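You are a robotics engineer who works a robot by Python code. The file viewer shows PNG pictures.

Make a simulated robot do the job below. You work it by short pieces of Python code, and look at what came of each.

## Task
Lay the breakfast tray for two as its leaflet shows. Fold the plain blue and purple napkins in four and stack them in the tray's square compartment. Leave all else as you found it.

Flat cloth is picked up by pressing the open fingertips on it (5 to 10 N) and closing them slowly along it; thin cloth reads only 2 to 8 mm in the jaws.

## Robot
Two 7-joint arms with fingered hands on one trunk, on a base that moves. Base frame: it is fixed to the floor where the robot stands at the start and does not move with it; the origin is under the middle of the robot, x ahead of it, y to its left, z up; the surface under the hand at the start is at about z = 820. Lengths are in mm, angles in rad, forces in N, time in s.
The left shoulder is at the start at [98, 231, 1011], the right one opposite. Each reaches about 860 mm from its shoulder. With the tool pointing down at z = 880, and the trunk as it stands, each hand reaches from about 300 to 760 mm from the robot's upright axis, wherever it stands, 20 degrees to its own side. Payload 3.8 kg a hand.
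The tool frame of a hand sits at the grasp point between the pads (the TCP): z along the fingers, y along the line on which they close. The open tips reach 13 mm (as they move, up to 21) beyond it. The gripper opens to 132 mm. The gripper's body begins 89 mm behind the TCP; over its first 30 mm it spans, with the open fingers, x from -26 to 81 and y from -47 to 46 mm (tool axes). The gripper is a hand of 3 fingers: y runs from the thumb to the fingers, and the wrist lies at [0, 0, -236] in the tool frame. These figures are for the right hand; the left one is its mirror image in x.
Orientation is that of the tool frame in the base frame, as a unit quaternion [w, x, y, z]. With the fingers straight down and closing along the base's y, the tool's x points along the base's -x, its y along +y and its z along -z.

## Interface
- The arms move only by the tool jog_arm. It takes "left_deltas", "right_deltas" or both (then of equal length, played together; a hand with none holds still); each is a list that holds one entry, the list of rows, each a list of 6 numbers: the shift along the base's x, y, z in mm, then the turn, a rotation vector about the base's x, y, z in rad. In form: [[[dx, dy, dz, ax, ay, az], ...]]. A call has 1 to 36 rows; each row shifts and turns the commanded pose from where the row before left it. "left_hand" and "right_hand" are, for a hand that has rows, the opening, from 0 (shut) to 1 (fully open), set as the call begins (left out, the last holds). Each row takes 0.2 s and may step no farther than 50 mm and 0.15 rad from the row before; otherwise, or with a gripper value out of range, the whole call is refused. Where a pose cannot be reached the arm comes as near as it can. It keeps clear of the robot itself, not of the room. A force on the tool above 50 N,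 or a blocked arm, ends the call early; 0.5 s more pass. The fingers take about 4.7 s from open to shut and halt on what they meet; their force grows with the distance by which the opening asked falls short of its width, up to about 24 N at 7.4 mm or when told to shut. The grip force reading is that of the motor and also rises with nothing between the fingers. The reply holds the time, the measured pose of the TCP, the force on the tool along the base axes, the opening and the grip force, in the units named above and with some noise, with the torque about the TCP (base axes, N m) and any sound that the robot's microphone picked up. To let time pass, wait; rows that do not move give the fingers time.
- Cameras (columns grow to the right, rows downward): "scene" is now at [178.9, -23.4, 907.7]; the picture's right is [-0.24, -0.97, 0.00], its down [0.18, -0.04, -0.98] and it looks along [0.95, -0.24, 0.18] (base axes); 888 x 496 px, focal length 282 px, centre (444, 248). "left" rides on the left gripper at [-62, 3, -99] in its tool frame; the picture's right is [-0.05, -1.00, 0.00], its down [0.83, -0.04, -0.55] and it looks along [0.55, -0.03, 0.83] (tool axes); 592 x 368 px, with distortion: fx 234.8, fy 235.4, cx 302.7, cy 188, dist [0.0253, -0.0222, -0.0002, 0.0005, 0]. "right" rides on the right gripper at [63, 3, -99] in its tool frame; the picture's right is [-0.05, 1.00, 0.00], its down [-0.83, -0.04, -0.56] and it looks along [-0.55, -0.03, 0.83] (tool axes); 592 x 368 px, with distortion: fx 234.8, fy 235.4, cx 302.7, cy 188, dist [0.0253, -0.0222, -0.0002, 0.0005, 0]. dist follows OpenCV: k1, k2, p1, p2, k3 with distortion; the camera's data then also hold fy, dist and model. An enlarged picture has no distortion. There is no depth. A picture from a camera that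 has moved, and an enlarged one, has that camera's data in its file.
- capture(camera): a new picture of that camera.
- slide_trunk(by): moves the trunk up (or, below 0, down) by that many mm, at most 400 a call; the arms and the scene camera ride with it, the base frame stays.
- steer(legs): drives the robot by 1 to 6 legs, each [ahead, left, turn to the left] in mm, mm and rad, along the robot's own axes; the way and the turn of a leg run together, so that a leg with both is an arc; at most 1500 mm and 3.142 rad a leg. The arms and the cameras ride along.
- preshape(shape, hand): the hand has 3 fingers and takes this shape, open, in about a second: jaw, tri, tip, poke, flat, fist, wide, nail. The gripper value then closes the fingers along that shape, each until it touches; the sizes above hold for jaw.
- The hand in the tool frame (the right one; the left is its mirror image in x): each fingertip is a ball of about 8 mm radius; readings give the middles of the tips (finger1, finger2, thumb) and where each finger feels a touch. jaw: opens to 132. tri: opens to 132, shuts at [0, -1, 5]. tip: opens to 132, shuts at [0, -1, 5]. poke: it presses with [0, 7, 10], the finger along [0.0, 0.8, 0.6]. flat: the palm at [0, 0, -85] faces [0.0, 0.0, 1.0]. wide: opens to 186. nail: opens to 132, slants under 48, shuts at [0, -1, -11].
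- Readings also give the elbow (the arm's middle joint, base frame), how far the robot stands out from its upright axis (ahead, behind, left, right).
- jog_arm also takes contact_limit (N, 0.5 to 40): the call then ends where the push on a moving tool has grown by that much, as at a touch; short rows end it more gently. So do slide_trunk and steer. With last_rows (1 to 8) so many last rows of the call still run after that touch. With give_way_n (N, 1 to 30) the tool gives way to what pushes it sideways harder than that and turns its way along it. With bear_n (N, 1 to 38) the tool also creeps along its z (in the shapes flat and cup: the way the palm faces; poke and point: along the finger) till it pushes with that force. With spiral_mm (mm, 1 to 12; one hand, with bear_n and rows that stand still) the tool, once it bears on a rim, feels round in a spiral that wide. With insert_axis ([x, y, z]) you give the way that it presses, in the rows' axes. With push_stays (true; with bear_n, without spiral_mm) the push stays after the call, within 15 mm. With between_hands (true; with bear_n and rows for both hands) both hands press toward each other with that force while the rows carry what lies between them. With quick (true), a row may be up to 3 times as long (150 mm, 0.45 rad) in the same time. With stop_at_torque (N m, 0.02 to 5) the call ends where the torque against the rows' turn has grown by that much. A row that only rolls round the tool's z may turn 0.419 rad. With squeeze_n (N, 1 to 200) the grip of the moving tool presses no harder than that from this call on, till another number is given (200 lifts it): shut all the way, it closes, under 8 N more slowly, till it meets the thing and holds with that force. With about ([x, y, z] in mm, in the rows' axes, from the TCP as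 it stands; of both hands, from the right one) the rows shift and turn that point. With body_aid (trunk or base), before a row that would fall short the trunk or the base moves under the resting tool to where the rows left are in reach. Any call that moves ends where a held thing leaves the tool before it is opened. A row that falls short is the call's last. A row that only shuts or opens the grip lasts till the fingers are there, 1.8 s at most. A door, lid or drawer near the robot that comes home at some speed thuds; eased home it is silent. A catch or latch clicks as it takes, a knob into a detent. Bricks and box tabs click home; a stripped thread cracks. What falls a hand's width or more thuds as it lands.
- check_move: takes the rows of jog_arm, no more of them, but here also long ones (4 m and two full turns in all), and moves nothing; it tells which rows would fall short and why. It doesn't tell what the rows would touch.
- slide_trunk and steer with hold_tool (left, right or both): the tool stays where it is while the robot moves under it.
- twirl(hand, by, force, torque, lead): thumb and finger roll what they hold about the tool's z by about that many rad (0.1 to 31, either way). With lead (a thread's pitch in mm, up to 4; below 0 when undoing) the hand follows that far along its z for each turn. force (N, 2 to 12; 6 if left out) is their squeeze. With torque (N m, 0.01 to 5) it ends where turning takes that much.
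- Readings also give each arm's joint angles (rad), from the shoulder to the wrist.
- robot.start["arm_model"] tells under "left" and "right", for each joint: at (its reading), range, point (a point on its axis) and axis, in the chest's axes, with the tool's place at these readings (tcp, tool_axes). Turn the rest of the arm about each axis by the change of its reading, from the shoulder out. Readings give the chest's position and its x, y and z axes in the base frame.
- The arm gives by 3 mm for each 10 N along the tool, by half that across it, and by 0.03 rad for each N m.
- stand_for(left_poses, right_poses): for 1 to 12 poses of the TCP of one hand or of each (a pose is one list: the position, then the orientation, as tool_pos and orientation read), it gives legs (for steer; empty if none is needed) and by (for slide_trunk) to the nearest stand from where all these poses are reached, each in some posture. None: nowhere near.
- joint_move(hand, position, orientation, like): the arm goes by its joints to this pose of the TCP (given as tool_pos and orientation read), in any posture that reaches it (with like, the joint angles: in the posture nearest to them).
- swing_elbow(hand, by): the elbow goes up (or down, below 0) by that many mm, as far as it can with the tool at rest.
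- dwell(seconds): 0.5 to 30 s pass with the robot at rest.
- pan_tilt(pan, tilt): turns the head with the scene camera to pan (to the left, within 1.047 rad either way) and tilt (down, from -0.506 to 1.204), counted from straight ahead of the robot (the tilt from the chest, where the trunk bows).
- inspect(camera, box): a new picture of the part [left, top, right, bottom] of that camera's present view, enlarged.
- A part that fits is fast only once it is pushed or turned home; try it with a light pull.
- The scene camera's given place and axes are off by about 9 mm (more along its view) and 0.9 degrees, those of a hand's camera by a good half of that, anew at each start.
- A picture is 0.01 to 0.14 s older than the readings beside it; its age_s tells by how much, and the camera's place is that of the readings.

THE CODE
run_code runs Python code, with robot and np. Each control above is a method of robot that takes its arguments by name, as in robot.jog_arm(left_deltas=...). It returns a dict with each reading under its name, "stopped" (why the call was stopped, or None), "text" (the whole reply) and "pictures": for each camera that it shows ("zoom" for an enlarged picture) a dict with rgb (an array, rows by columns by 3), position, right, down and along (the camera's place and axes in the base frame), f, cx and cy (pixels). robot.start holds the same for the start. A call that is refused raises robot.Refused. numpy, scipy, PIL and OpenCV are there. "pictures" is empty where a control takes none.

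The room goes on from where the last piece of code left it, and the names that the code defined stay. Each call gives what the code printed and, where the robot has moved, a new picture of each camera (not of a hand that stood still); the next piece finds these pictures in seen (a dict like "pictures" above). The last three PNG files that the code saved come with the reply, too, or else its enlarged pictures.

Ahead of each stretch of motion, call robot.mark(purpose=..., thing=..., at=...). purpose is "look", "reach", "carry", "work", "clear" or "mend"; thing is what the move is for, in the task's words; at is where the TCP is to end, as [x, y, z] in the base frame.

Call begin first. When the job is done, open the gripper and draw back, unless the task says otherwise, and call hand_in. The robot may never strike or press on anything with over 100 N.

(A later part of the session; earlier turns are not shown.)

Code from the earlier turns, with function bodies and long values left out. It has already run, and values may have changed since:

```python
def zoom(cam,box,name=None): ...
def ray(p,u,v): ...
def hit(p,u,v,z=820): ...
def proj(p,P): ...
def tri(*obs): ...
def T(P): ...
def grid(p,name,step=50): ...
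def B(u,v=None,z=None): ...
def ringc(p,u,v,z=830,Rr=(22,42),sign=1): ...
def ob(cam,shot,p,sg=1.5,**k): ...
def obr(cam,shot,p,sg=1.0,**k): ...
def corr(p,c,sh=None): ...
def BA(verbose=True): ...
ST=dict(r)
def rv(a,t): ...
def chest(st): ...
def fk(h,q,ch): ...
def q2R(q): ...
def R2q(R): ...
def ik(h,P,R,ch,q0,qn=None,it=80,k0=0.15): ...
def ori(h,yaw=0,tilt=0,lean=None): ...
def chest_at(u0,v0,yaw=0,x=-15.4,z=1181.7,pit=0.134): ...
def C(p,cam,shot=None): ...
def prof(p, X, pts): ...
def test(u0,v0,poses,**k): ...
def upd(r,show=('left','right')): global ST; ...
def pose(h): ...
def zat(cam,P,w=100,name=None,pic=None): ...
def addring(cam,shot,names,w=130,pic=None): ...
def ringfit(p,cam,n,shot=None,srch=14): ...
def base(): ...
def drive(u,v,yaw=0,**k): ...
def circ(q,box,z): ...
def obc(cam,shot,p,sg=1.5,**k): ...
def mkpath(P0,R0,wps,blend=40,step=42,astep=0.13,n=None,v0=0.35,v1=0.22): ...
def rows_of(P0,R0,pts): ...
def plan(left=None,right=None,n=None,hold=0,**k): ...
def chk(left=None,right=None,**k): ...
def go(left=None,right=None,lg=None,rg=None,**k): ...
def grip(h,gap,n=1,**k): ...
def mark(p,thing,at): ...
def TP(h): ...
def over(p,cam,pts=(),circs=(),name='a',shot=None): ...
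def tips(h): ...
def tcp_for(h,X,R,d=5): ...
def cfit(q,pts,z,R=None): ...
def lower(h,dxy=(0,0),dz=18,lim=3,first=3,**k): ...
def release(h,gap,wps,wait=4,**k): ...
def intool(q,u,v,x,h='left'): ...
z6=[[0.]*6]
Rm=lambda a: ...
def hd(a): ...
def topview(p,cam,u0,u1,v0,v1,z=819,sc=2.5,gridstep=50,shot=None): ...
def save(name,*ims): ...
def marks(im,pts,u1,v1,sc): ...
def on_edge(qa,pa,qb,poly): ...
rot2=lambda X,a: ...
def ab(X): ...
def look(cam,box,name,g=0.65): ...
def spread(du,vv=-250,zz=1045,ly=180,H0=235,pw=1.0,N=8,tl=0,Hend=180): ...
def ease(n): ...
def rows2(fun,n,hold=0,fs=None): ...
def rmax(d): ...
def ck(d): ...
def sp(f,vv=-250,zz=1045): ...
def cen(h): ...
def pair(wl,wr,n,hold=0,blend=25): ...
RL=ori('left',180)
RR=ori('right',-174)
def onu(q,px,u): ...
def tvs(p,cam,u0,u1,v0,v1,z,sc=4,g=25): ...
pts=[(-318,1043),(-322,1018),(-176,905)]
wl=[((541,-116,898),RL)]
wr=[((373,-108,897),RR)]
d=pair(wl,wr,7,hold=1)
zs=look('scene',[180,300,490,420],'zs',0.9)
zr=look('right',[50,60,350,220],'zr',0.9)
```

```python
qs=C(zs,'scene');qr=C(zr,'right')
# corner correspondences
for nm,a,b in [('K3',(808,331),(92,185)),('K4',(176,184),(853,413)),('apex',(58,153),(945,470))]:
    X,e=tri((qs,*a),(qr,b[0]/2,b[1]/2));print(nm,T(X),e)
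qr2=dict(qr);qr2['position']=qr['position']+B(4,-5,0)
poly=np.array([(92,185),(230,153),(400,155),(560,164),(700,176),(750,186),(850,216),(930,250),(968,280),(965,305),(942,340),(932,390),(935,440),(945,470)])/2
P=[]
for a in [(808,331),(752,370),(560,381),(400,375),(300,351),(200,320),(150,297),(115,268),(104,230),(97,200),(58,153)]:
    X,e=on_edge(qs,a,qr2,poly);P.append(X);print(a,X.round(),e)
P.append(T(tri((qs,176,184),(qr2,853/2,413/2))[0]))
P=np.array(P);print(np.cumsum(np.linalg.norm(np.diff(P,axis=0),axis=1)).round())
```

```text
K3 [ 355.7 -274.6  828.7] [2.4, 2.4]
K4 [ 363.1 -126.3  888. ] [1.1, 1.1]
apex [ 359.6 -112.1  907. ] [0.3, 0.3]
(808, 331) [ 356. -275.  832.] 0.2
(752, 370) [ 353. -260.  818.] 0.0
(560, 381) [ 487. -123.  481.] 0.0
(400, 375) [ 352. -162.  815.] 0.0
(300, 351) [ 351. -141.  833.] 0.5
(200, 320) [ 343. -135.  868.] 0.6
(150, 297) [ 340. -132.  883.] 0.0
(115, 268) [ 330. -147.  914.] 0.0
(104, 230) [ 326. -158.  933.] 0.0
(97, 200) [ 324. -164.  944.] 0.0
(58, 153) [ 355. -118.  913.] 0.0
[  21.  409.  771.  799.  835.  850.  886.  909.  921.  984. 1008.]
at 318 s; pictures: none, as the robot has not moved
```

```python
arc=[(8,912,0),(-38,905,4),(-68,885,9),(-86,858,14),(-90,838,16)]
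wl=[((545,-177+dv_*1.02,z+7),ori('left',180,t,-90)) for dv_,z,t in arc];wr=[((376,-158.5+dv_,z),ori('right',-174,t,-90)) for dv_,z,t in arc]
d=pair(wl,wr,16,hold=1,blend=15)
if ck(d):
    mark('work','blue napkin',(372,-245,846))
    upd(robot.jog_arm(**d))
    zs=look('scene',[300,190,560,420],'zs',0.9)
    pl=robot.capture(camera='left')['pictures']['left'];pr=robot.capture(camera='right')['pictures']['right']
    save('tv',topview(zs,'scene',331,631,-340,-120,z=819,sc=2.8),tvs(pl,'left',331,631,-340,-120,819,2.8,50),tvs(pr,'right',331,631,-340,-120,819,2.8,50))
```

```text
{'left_deltas': (np.float64(14.0), np.float64(0.038)), 'right_deltas': (np.float64(14.0), np.float64(0.038))} ['every row is in reach']
t=321.8 stop=None
 left T[ 545.5 -266.   849.1] F[-0.3 -0.5  0.5] gap 0.0 gf 6.7 q [1.52, 0.61, -1.52, 1.41, -1.46, 1.03, 2.64] elb[ 396.   42. 1164.]
 right T[ 372.8 -244.6  847.5] F[-0.6 -0.   0.8] gap 0.0 gf 6.9 q [2.38, -0.05, -2.33, 1.7, -0.67, 0.68, 2.83] elb[ 312. -312. 1337.]
  left joints allow a turn about the tool's z of: [5.585, -0.349] | right joints allow a turn about the tool's z of: [0.698, -6.109]
at 322 s; pictures: scene, right, left, zs.png, tv.png
```

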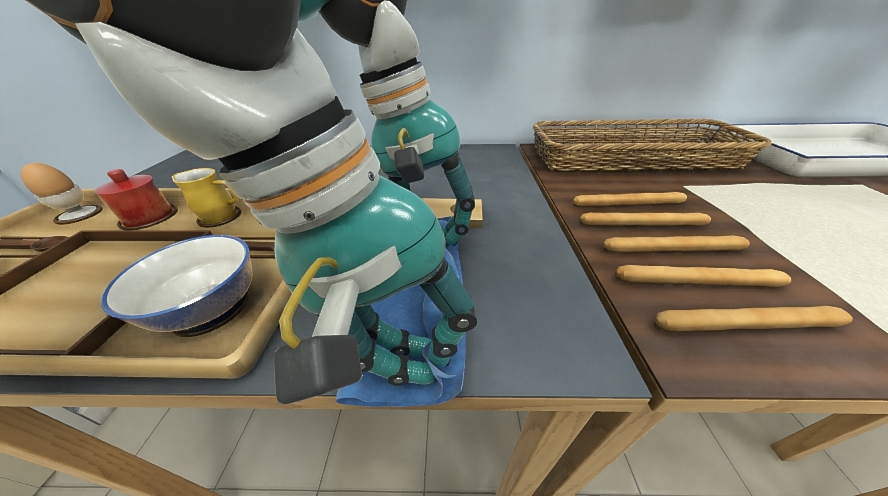

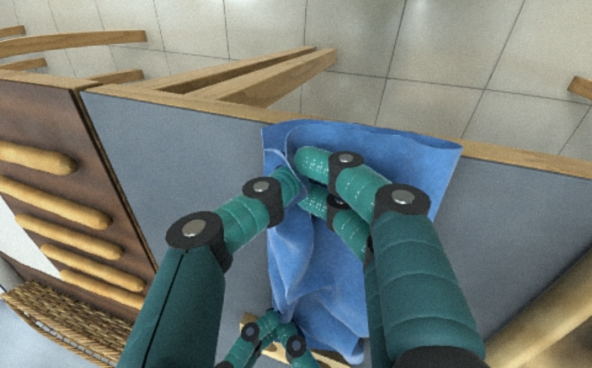

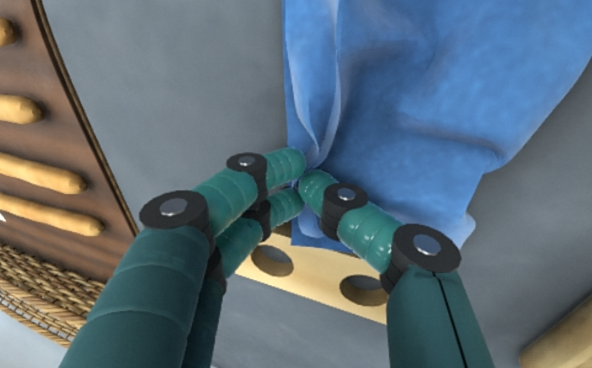

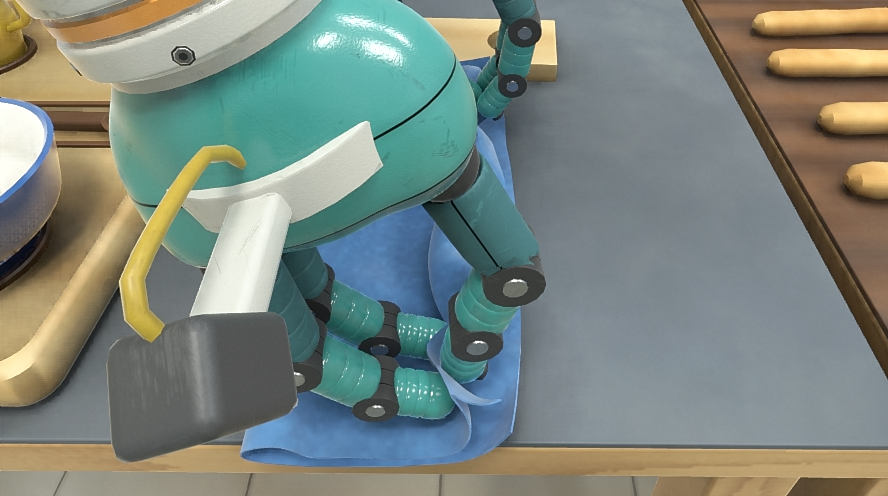

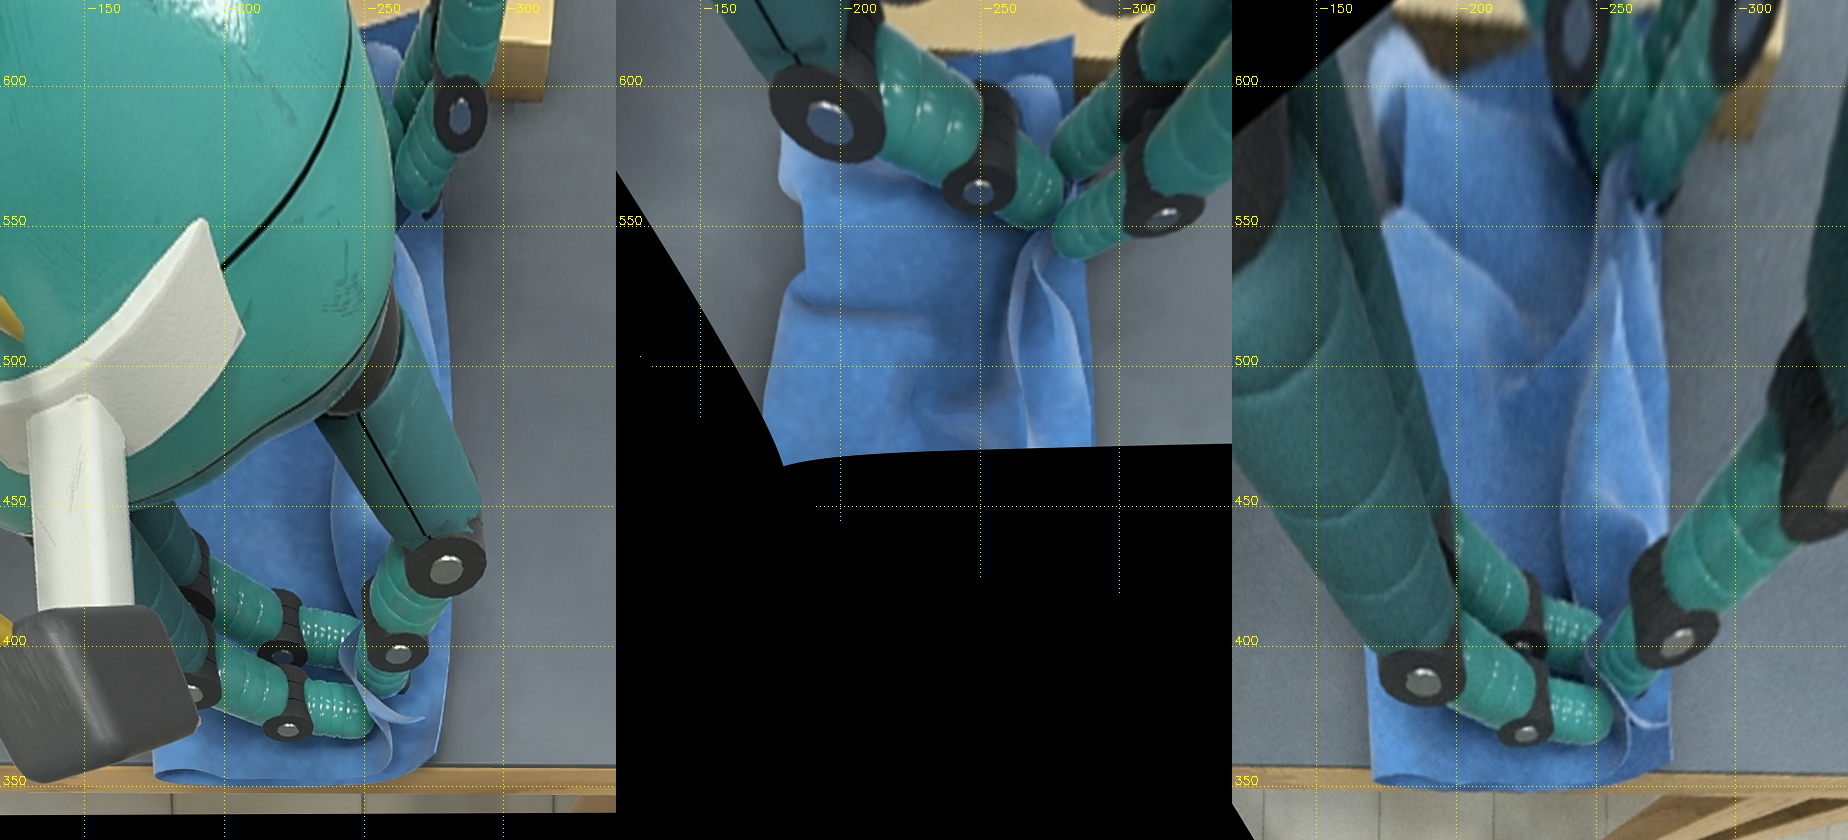

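```python
cl=cen('left');cr=cen('right');Rl=pose('left')[1];Rr=pose('right')[1]
mark('clear','blue napkin',(372,-265,856))
dv=B(0,-20/7,7/7);rows=[[float(dv[0]),float(dv[1]),float(dv[2]),0,0,0]]*7+z6
upd(robot.jog_arm(left_deltas=[rows],right_deltas=[rows],left_hand=42/132,right_hand=42/132))
zr=look('right',[200,95,470,368],'zr',0.9)
zl=look('left',[200,0,520,260],'zl',0.9)
```

```text
t=323.5 stop=None
 left T[ 545.4 -285.3  856.1] F[-0.5 -0.6  0.4] gap 41.4 gf 0.1 q [1.56, 0.57, -1.54, 1.39, -1.44, 1.03, 2.66] elb[ 401.   27. 1170.]
 right T[ 373.1 -265.   854.6] F[ 0.3 -0.2  0.1] gap 42.5 gf 0.0 q [2.42, -0.01, -2.35, 1.78, -0.68, 0.64, 2.83] elb[ 312. -321. 1349.]
  left joints allow a turn about the tool's z of: [5.585, -0.349] | right joints allow a turn about the tool's z of: [0.698, -6.109]
at 324 s; pictures: scene, right, left, zr.png, zl.png
```

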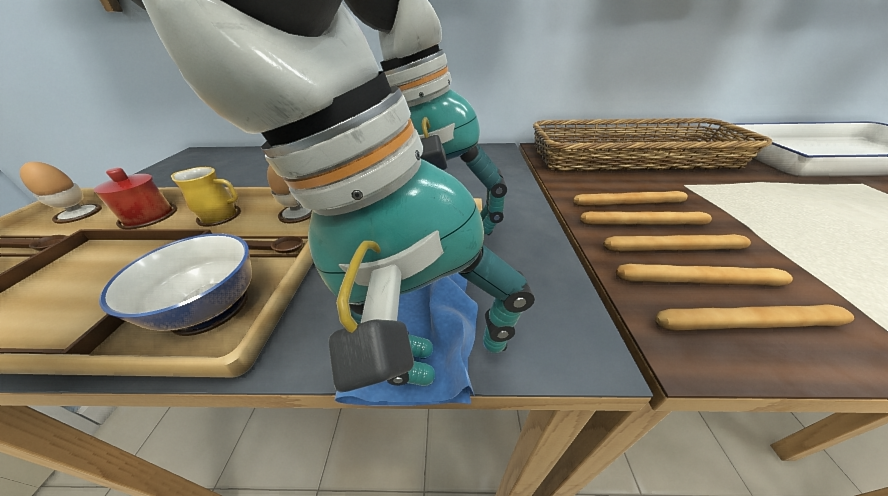

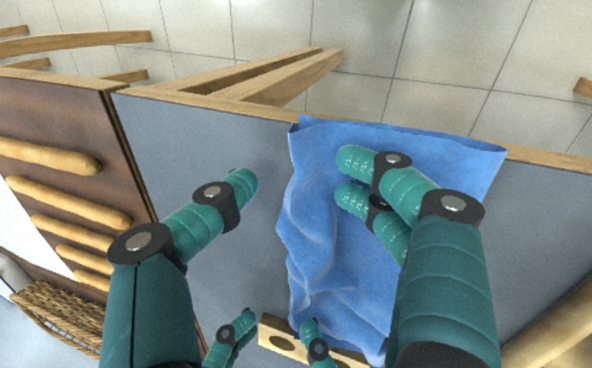

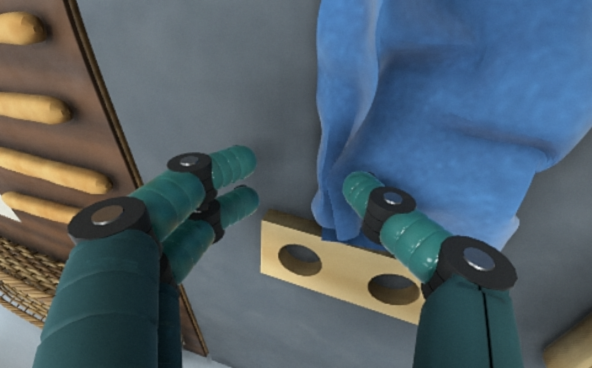

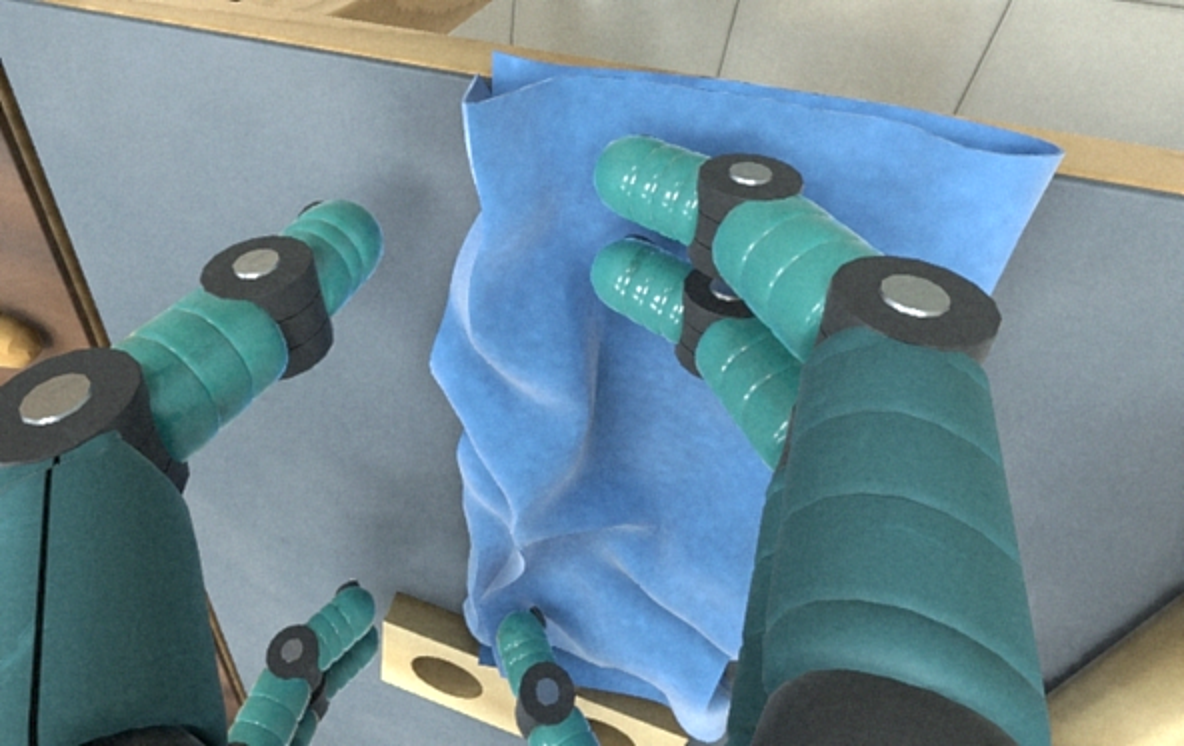

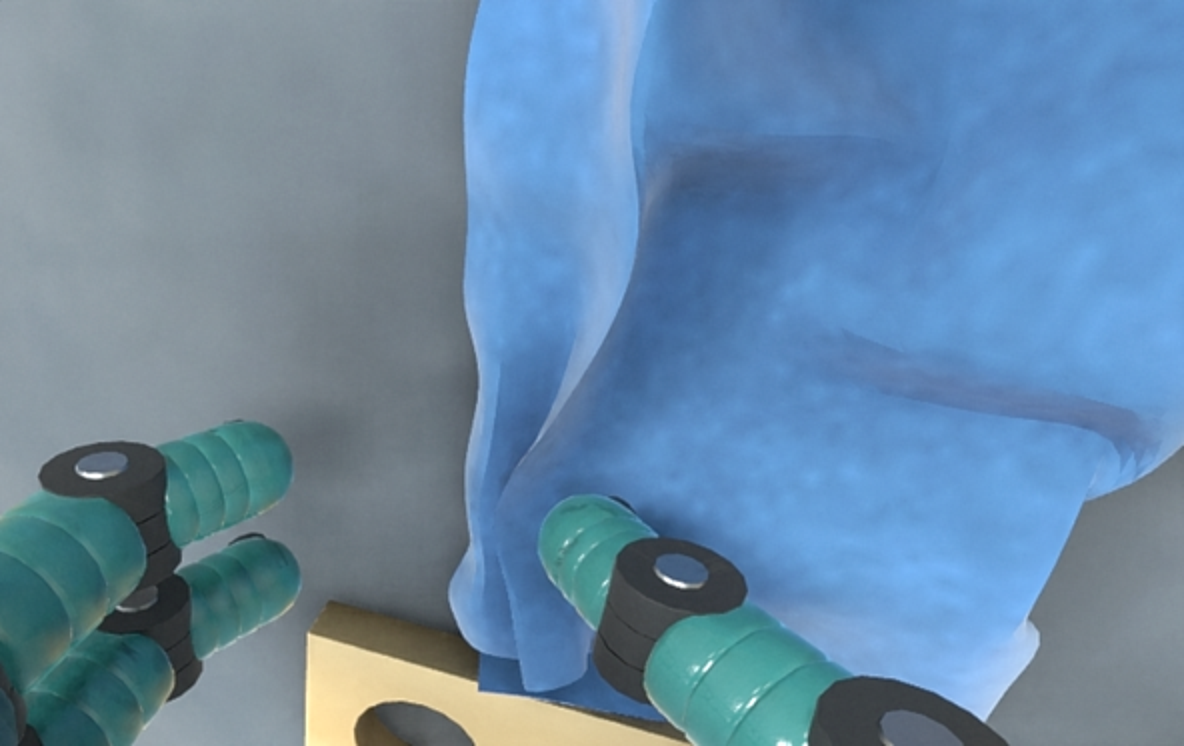

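```python
cl=cen('left');cr=cen('right')
wl=[(cl+[0,0,45],ori('left',175,8,-90)),((490,-215,985),ori('left',90))]
wr=[(cr+[0,-8,45],ori('right',-170,8,-90)),((400,-470,1000),ori('right',-90))]
d=pair(wl,wr,16,hold=0,blend=30)
if ck(d):
    mark('clear','blue napkin',(490,-215,990))
    upd(robot.jog_arm(**d,left_hand=66/132))
    zs=look('scene',[300,190,560,420],'zs',0.9)
    pl=robot.capture(camera='left')['pictures']['left'];pr=robot.capture(camera='right')['pictures']['right']
    save('tv',topview(zs,'scene',331,631,-340,-120,z=819,sc=2.8),tvs(pl,'left',331,631,-340,-120,819,2.8,50),tvs(pr,'right',331,631,-340,-120,819,2.8,50))
```

```text
{'left_deltas': (np.float64(20.0), np.float64(0.124)), 'right_deltas': (np.float64(23.0), np.float64(0.117))} ['every row is in reach']
t=327.1 stop=None
 left T[ 493.3 -215.4  988.9] F[-0.2 -0.5  0.5] gap 65.1 gf 0.1 q [1.77, 0.75, -1.44, 1.7, -1.39, 1.44, 1.3] elb[ 388.   62. 1259.]
 right T[ 396.3 -473.3 1009. ] F[-0.1 -0.4  0.1] gap 42.5 gf 0.0 q [2.33, 1.26, -2.17, 2.25, -1.2, 1.04, 1.13] elb[ 260. -699. 1386.]
  left joints allow a turn about the tool's z of: [4.189, -1.745] | right joints allow a turn about the tool's z of: [1.92, -4.189]
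at 327 s; pictures: scene, right, left, zs.png, tv.png
```

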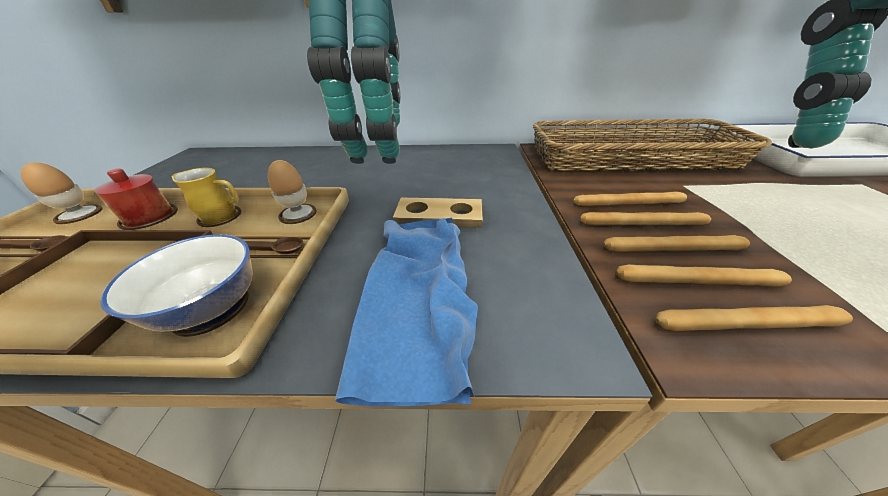

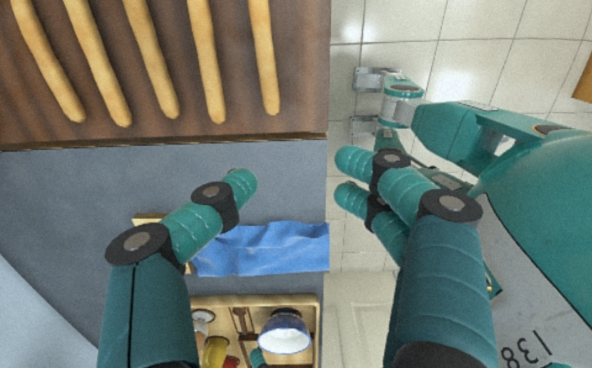

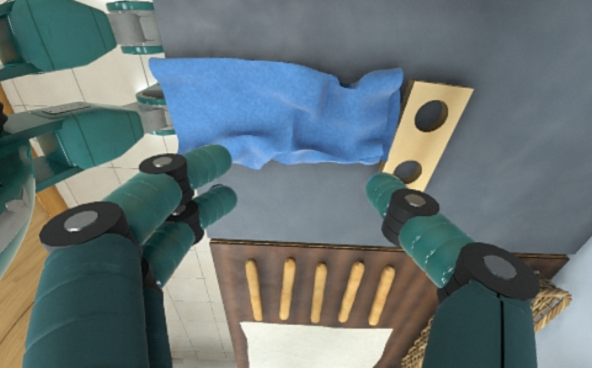

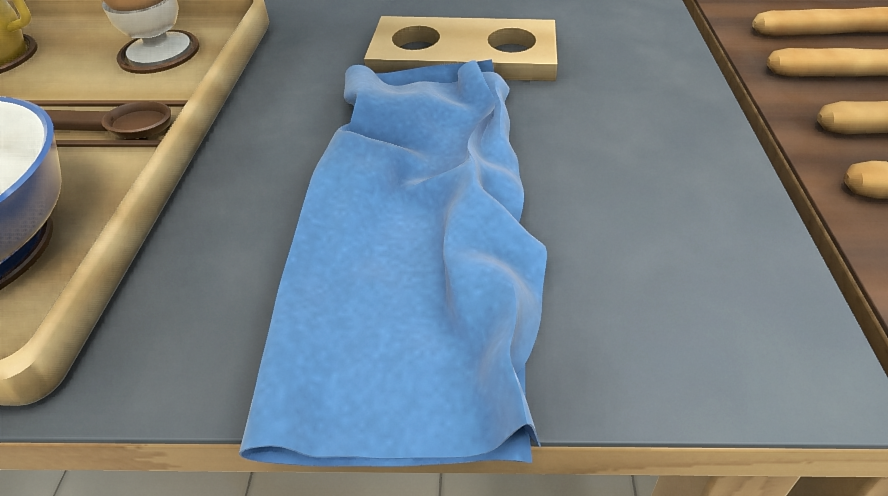

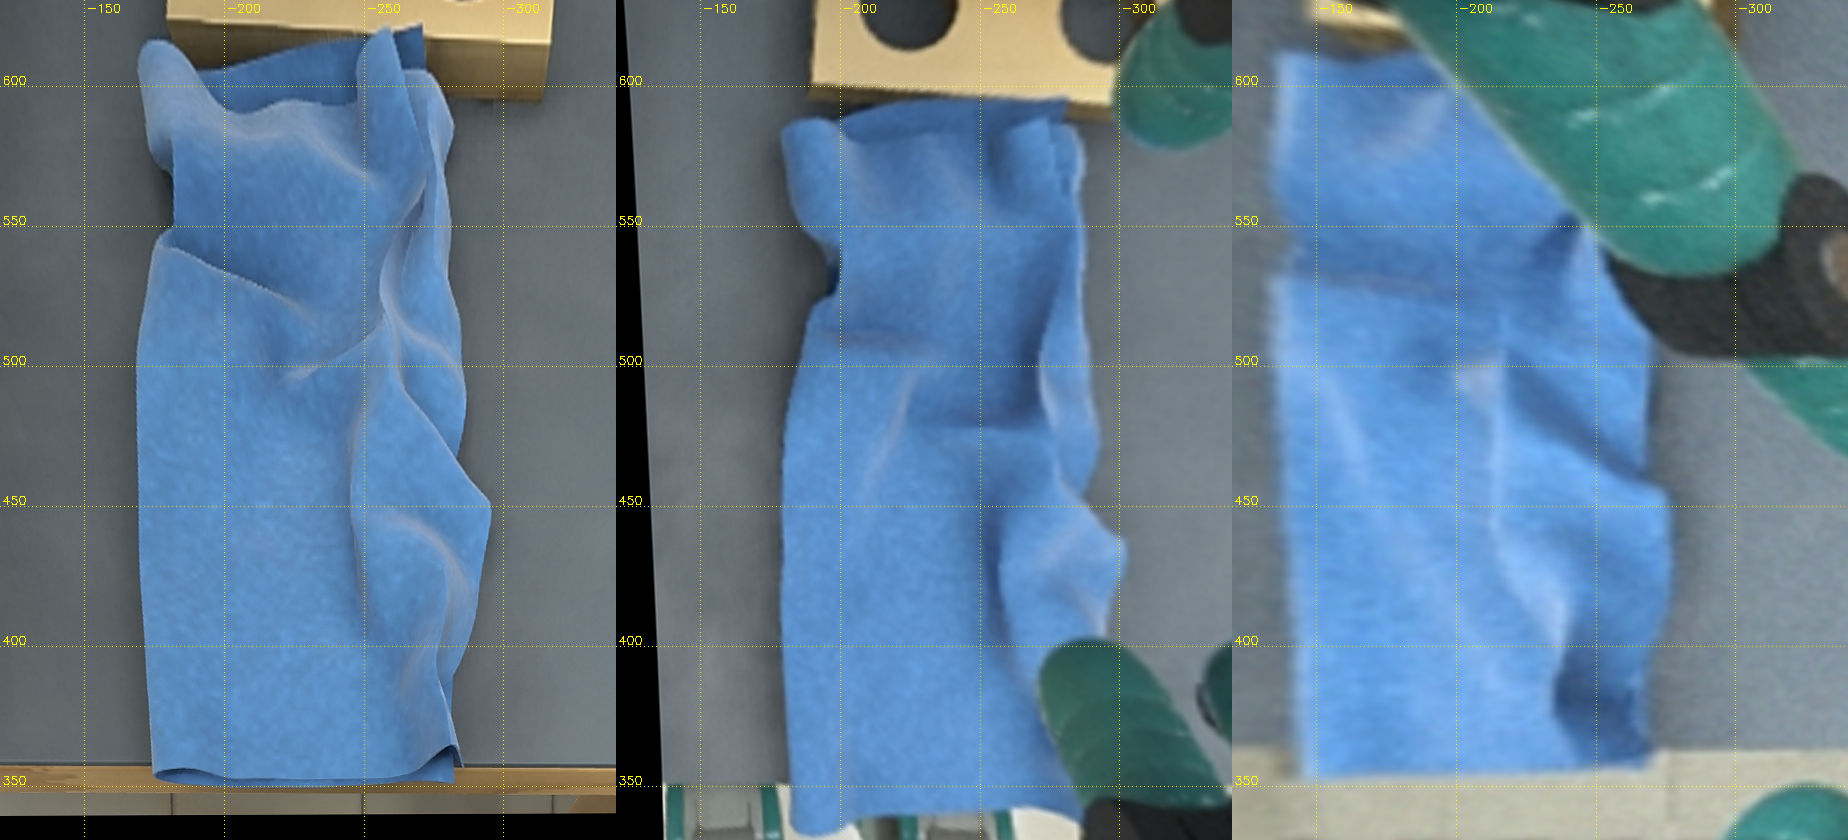

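```python
R90=ori('left',90)
X=np.array([466,-238,858.])
mark('reach','blue napkin',(466,-238,836))
go(left=[(tcp_for('left',X,R90),R90)],lg=88,n=6)
pl=robot.capture(camera='left')['pictures']['left']
print(T(tips('left')))
save('tv',tvs(pl,'left',321,631,-330,-150,820,3,25))
```

```text
t=328.6 stop=None
 left T[ 469.6 -238.3  862.7] F[-0.1 -0.5  0.3] gap 86.9 gf 0.1 q [1.6, 0.62, -1.56, 1.71, -1.62, 1.27, 1.43] elb[ 399.   38. 1188.]
  left joints allow a turn about the tool's z of: [4.363, -1.571]
[[ 414.6 -225.9  857.7]
 [ 414.7 -249.9  857.1]
 [ 518.1 -238.   858.8]]
at 329 s; pictures: scene, left, tv.png
```

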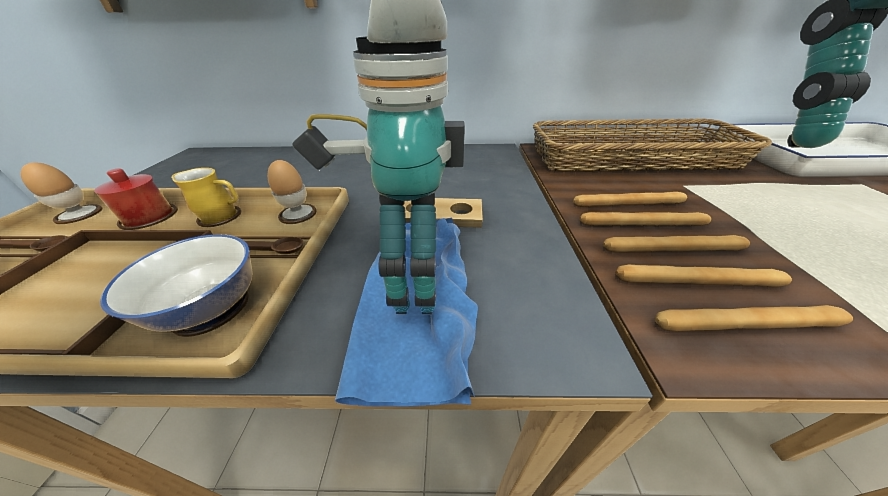

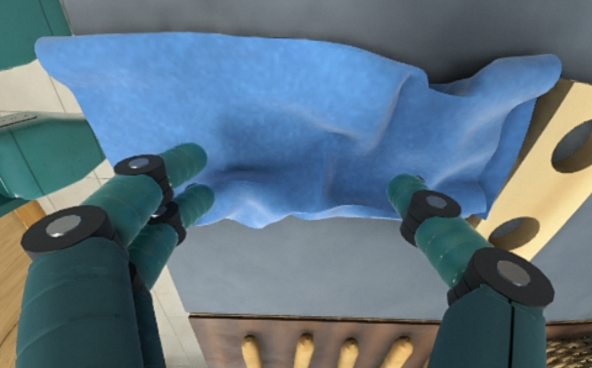

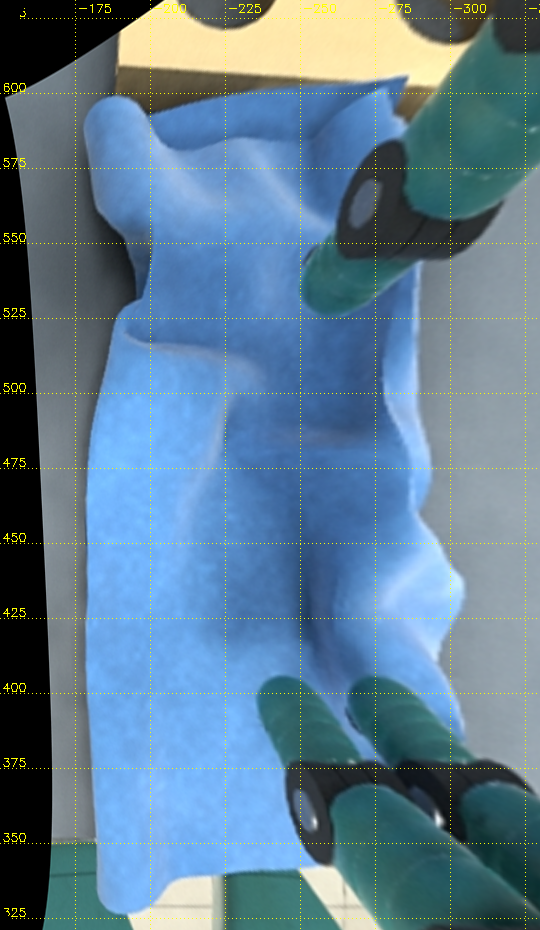

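```python
X=np.array([468,-236,832.5])
go(left=[(tcp_for('left',X,R90),R90)],n=4)
mark('work','blue napkin',(471,-201,835))
dv=B(0,35/7,0);rows=z6*2+[[float(dv[0]),float(dv[1]),0,0,0,0]]*7+z6
upd(robot.jog_arm(left_deltas=[rows],bear_n=5),show=['left'])
zs=look('scene',[270,190,530,420],'zs',0.9)
```

```text
t=329.7 stop=None
 left T[ 471.4 -235.5  837.7] F[ 0.2 -0.6  0.4] gap 86.9 gf 0.1 q [1.56, 0.6, -1.58, 1.69, -1.66, 1.23, 1.42] elb[ 398.   39. 1173.]
  left joints allow a turn about the tool's z of: [4.363, -1.571]
t=332.1 stop=None
 left T[ 470.9 -201.8  834.6] F[ 0.7 -1.6  5.7] gap 87.8 gf 0.0 q [1.53, 0.7, -1.59, 1.74, -1.66, 1.22, 1.39] elb[ 391.   69. 1174.]
  left joints allow a turn about the tool's z of: [4.363, -1.571]
at 332 s; pictures: scene, left, zs.png
```

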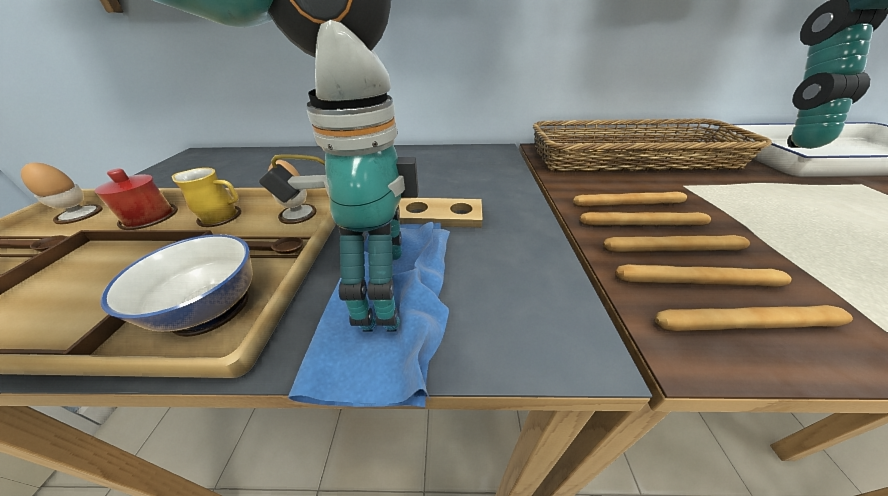

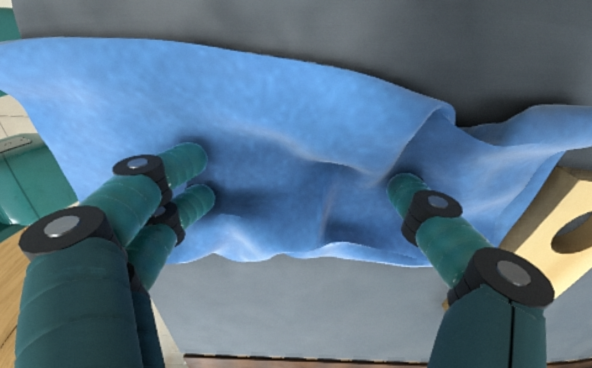

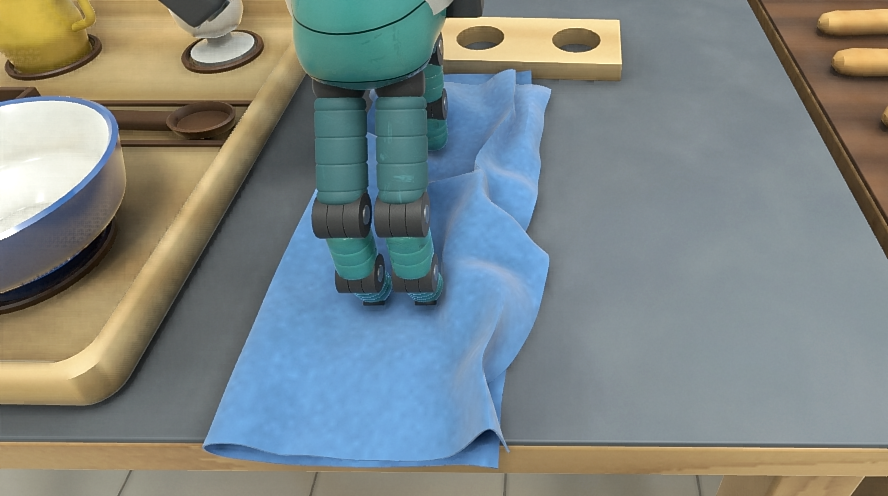

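```python
mark('work','blue napkin',(471,-201,835))
upd(robot.jog_arm(left_deltas=[z6*14],bear_n=6,left_hand=0,squeeze_n=7),show=['left'])
print(ST['left_fingertips'])
zs=look('scene',[270,190,530,420],'zs',0.9)
```

```text
t=339.9 stop=None
 left T[ 471.7 -200.8  835.7] F[ 0.3 -0.5  5.8] gap 0.0 gf 7.1 q [1.53, 0.7, -1.59, 1.75, -1.68, 1.22, 1.39] elb[ 390.   70. 1175.]
  left_mean force: [0.11, -0.56, 5.76] | right_mean force: [-0.08, 0.07, 0.38] | left joints allow a turn about the tool's z of: [4.363, -1.571]
[[-12.1, 6.3, 5.4], [12.3, 7.4, 5.9], [0.1, -10.2, 4.6]]
at 340 s; pictures: scene, left, zs.png
```

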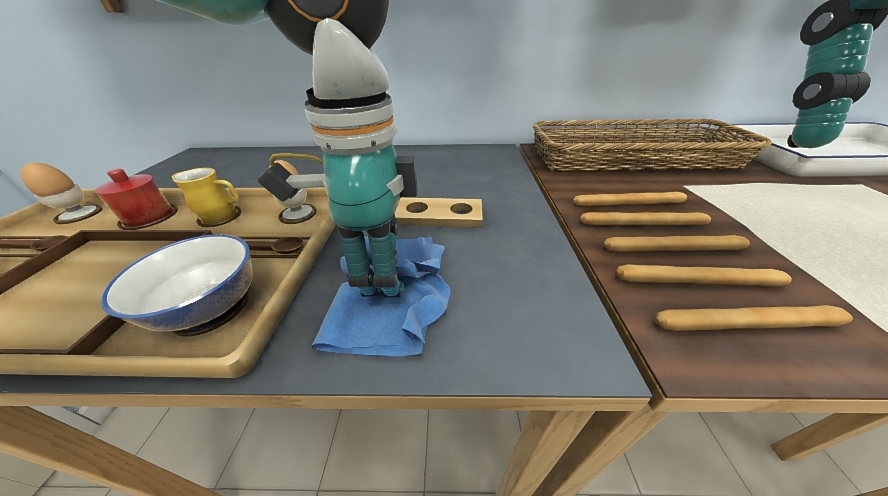

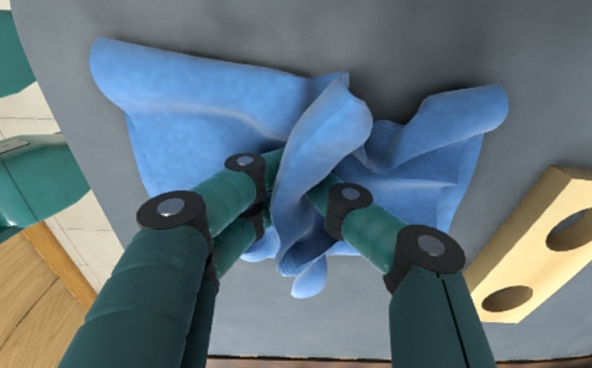

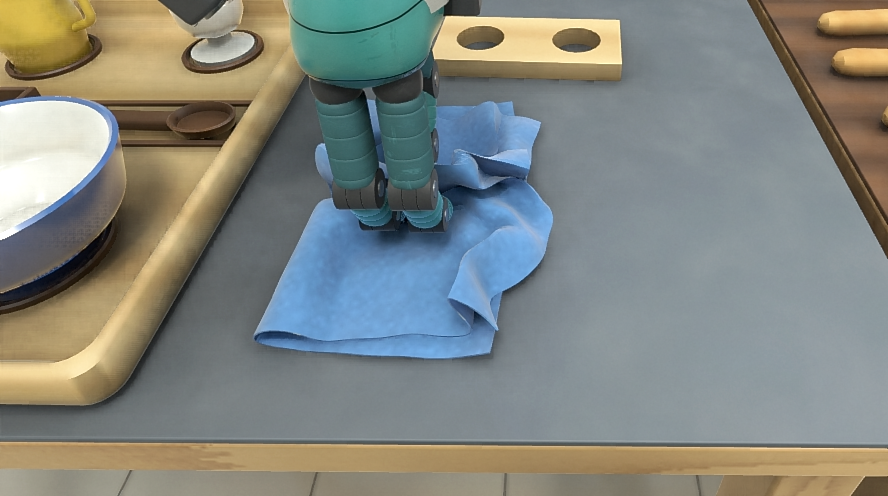

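```python
cl=cen('left')
mark('carry','blue napkin',(500,-170,965))
go(left=[(tcp_for('left',cl+[0,0,70],R90),R90),(tcp_for('left',(490,-175,965),R90),R90)],n=9,hold=2)
zs=look('scene',[250,90,470,300],'zs',0.9)
pr=robot.capture(camera='right')['pictures']['right']
zr=zat('right',B(490,-175,930),120,'zr')
```

```text
t=342.2 stop=None
 left T[ 493.3 -174.4  967.5] F[-0.2 -0.4  0.1] gap 0.0 gf 7.2 q [1.71, 0.85, -1.45, 1.78, -1.44, 1.42, 1.27] elb[ 378.   96. 1247.]
  left_mean force: [-0.07, -0.24, -0.03] | right_mean force: [-0.26, -0.11, 0.3] | left joints allow a turn about the tool's z of: [4.189, -1.745]
at 343 s; pictures: scene, left, zs.png, zr.png
```

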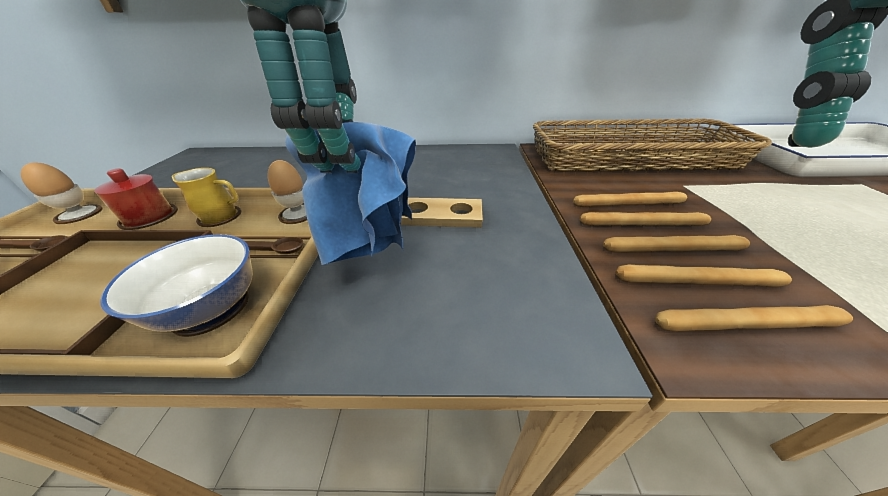

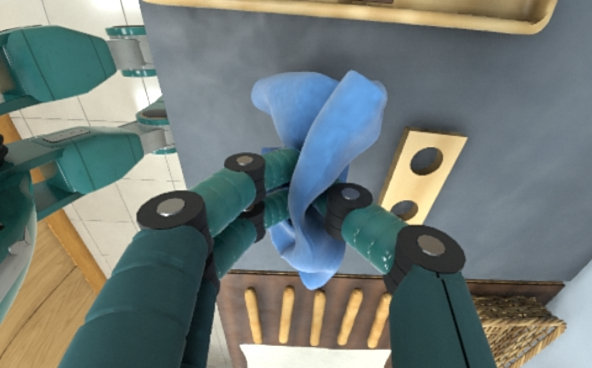

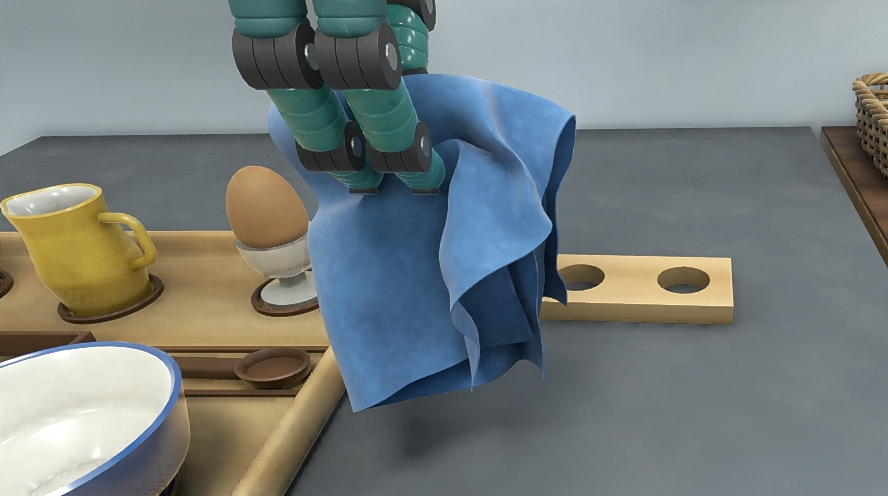

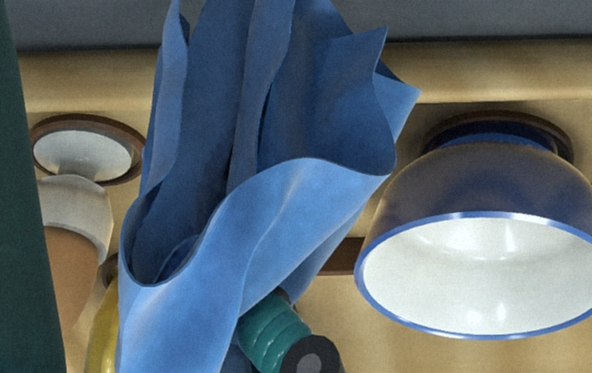

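```python
Rm=ori('left',-90)
W=[(tcp_for('left',(495,-120,1003),ori('left',50)),ori('left',50)),(tcp_for('left',(505,40,1003),ori('left',-35)),ori('left',-35)),(tcp_for('left',(520,128,965),Rm),Rm)]
if 'every row' in chk(left=W):
    mark('carry','blue napkin',(520,128,970))
    go(left=W,hold=2)
    zs=look('scene',[0,60,260,330],'zs',0.9)
    pl=robot.capture(camera='left')['pictures']['left']
    save('tv',tvs(pl,'left',361,661,-20,300,842,2.5,50))
```

```text
27 rows: every row is in reach
left fingertips at the last pose, as now bent (base frame): [[535.0, -11.0, 963.0], [541.0, 12.0, 964.0], [522.0, 5.0, 964.0]]
t=348.4 stop=None
 left T[516.5 128.4 968.9] F[-0.2 -0.4  0. ] gap 0.0 gf 7.3 q [1.4, 1.45, -1.3, 1.67, -1.43, 1.44, -2.62] elb[ 245.  249. 1240.]
  left_mean force: [-0.15, -0.31, -0.08] | right_mean force: [-0.32, -0.42, 0.42] | left joints allow a turn about the tool's z of: [0.349, -5.585]
at 349 s; pictures: scene, left, zs.png, tv.png
```

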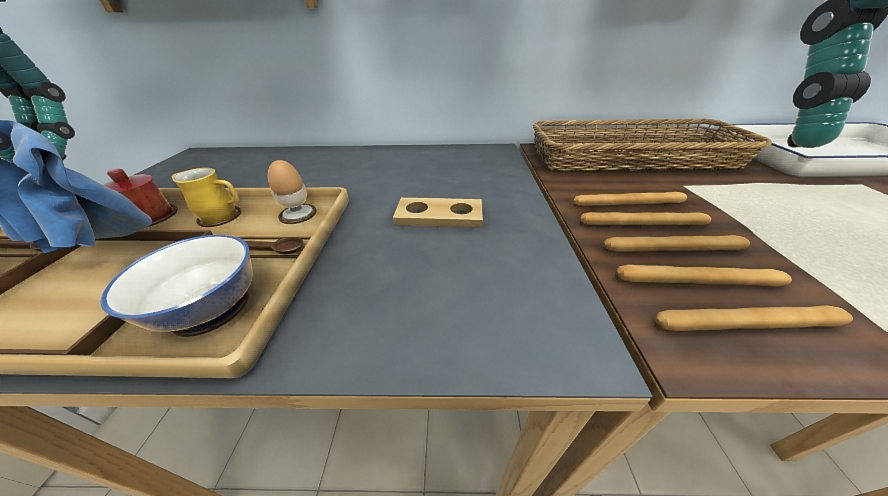

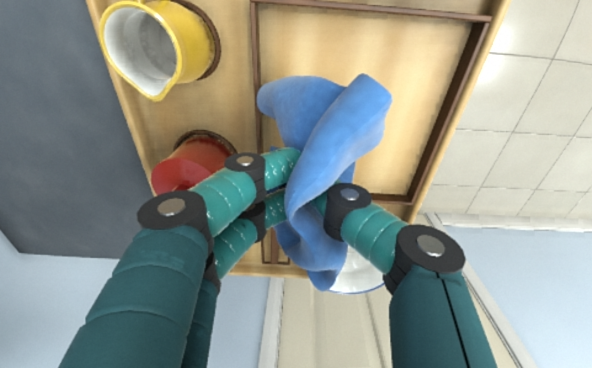

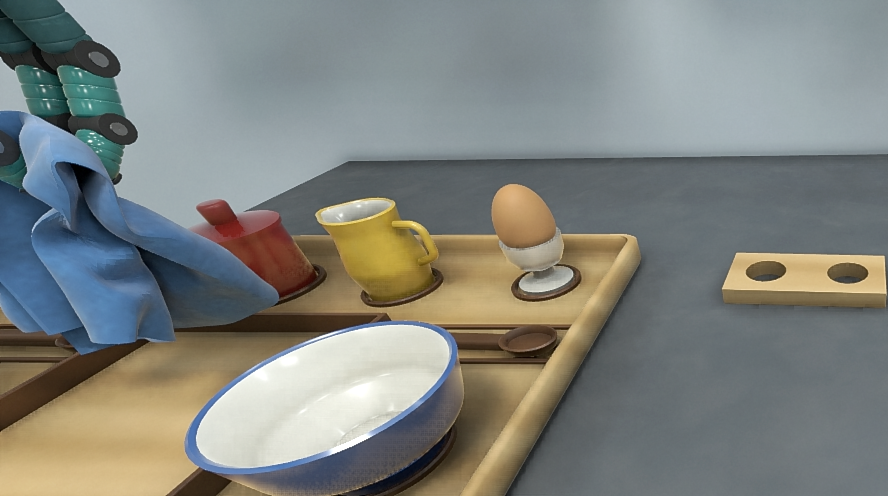

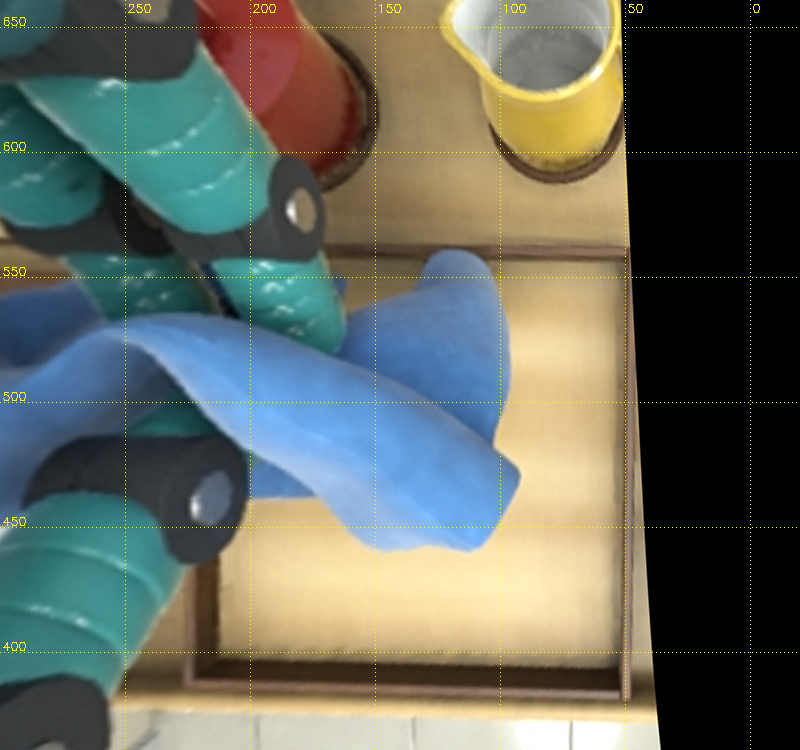

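```python
mark('look','blue napkin',TP('left'))
upd(robot.pan_tilt(pan=0.9,tilt=0.42),show=[])
zs=zat('scene',B(510,130,915),170,'zs')
```

```text
t=350.2 stop=None
  cut short: leg 1
at 350 s; pictures: scene, zs.png
```

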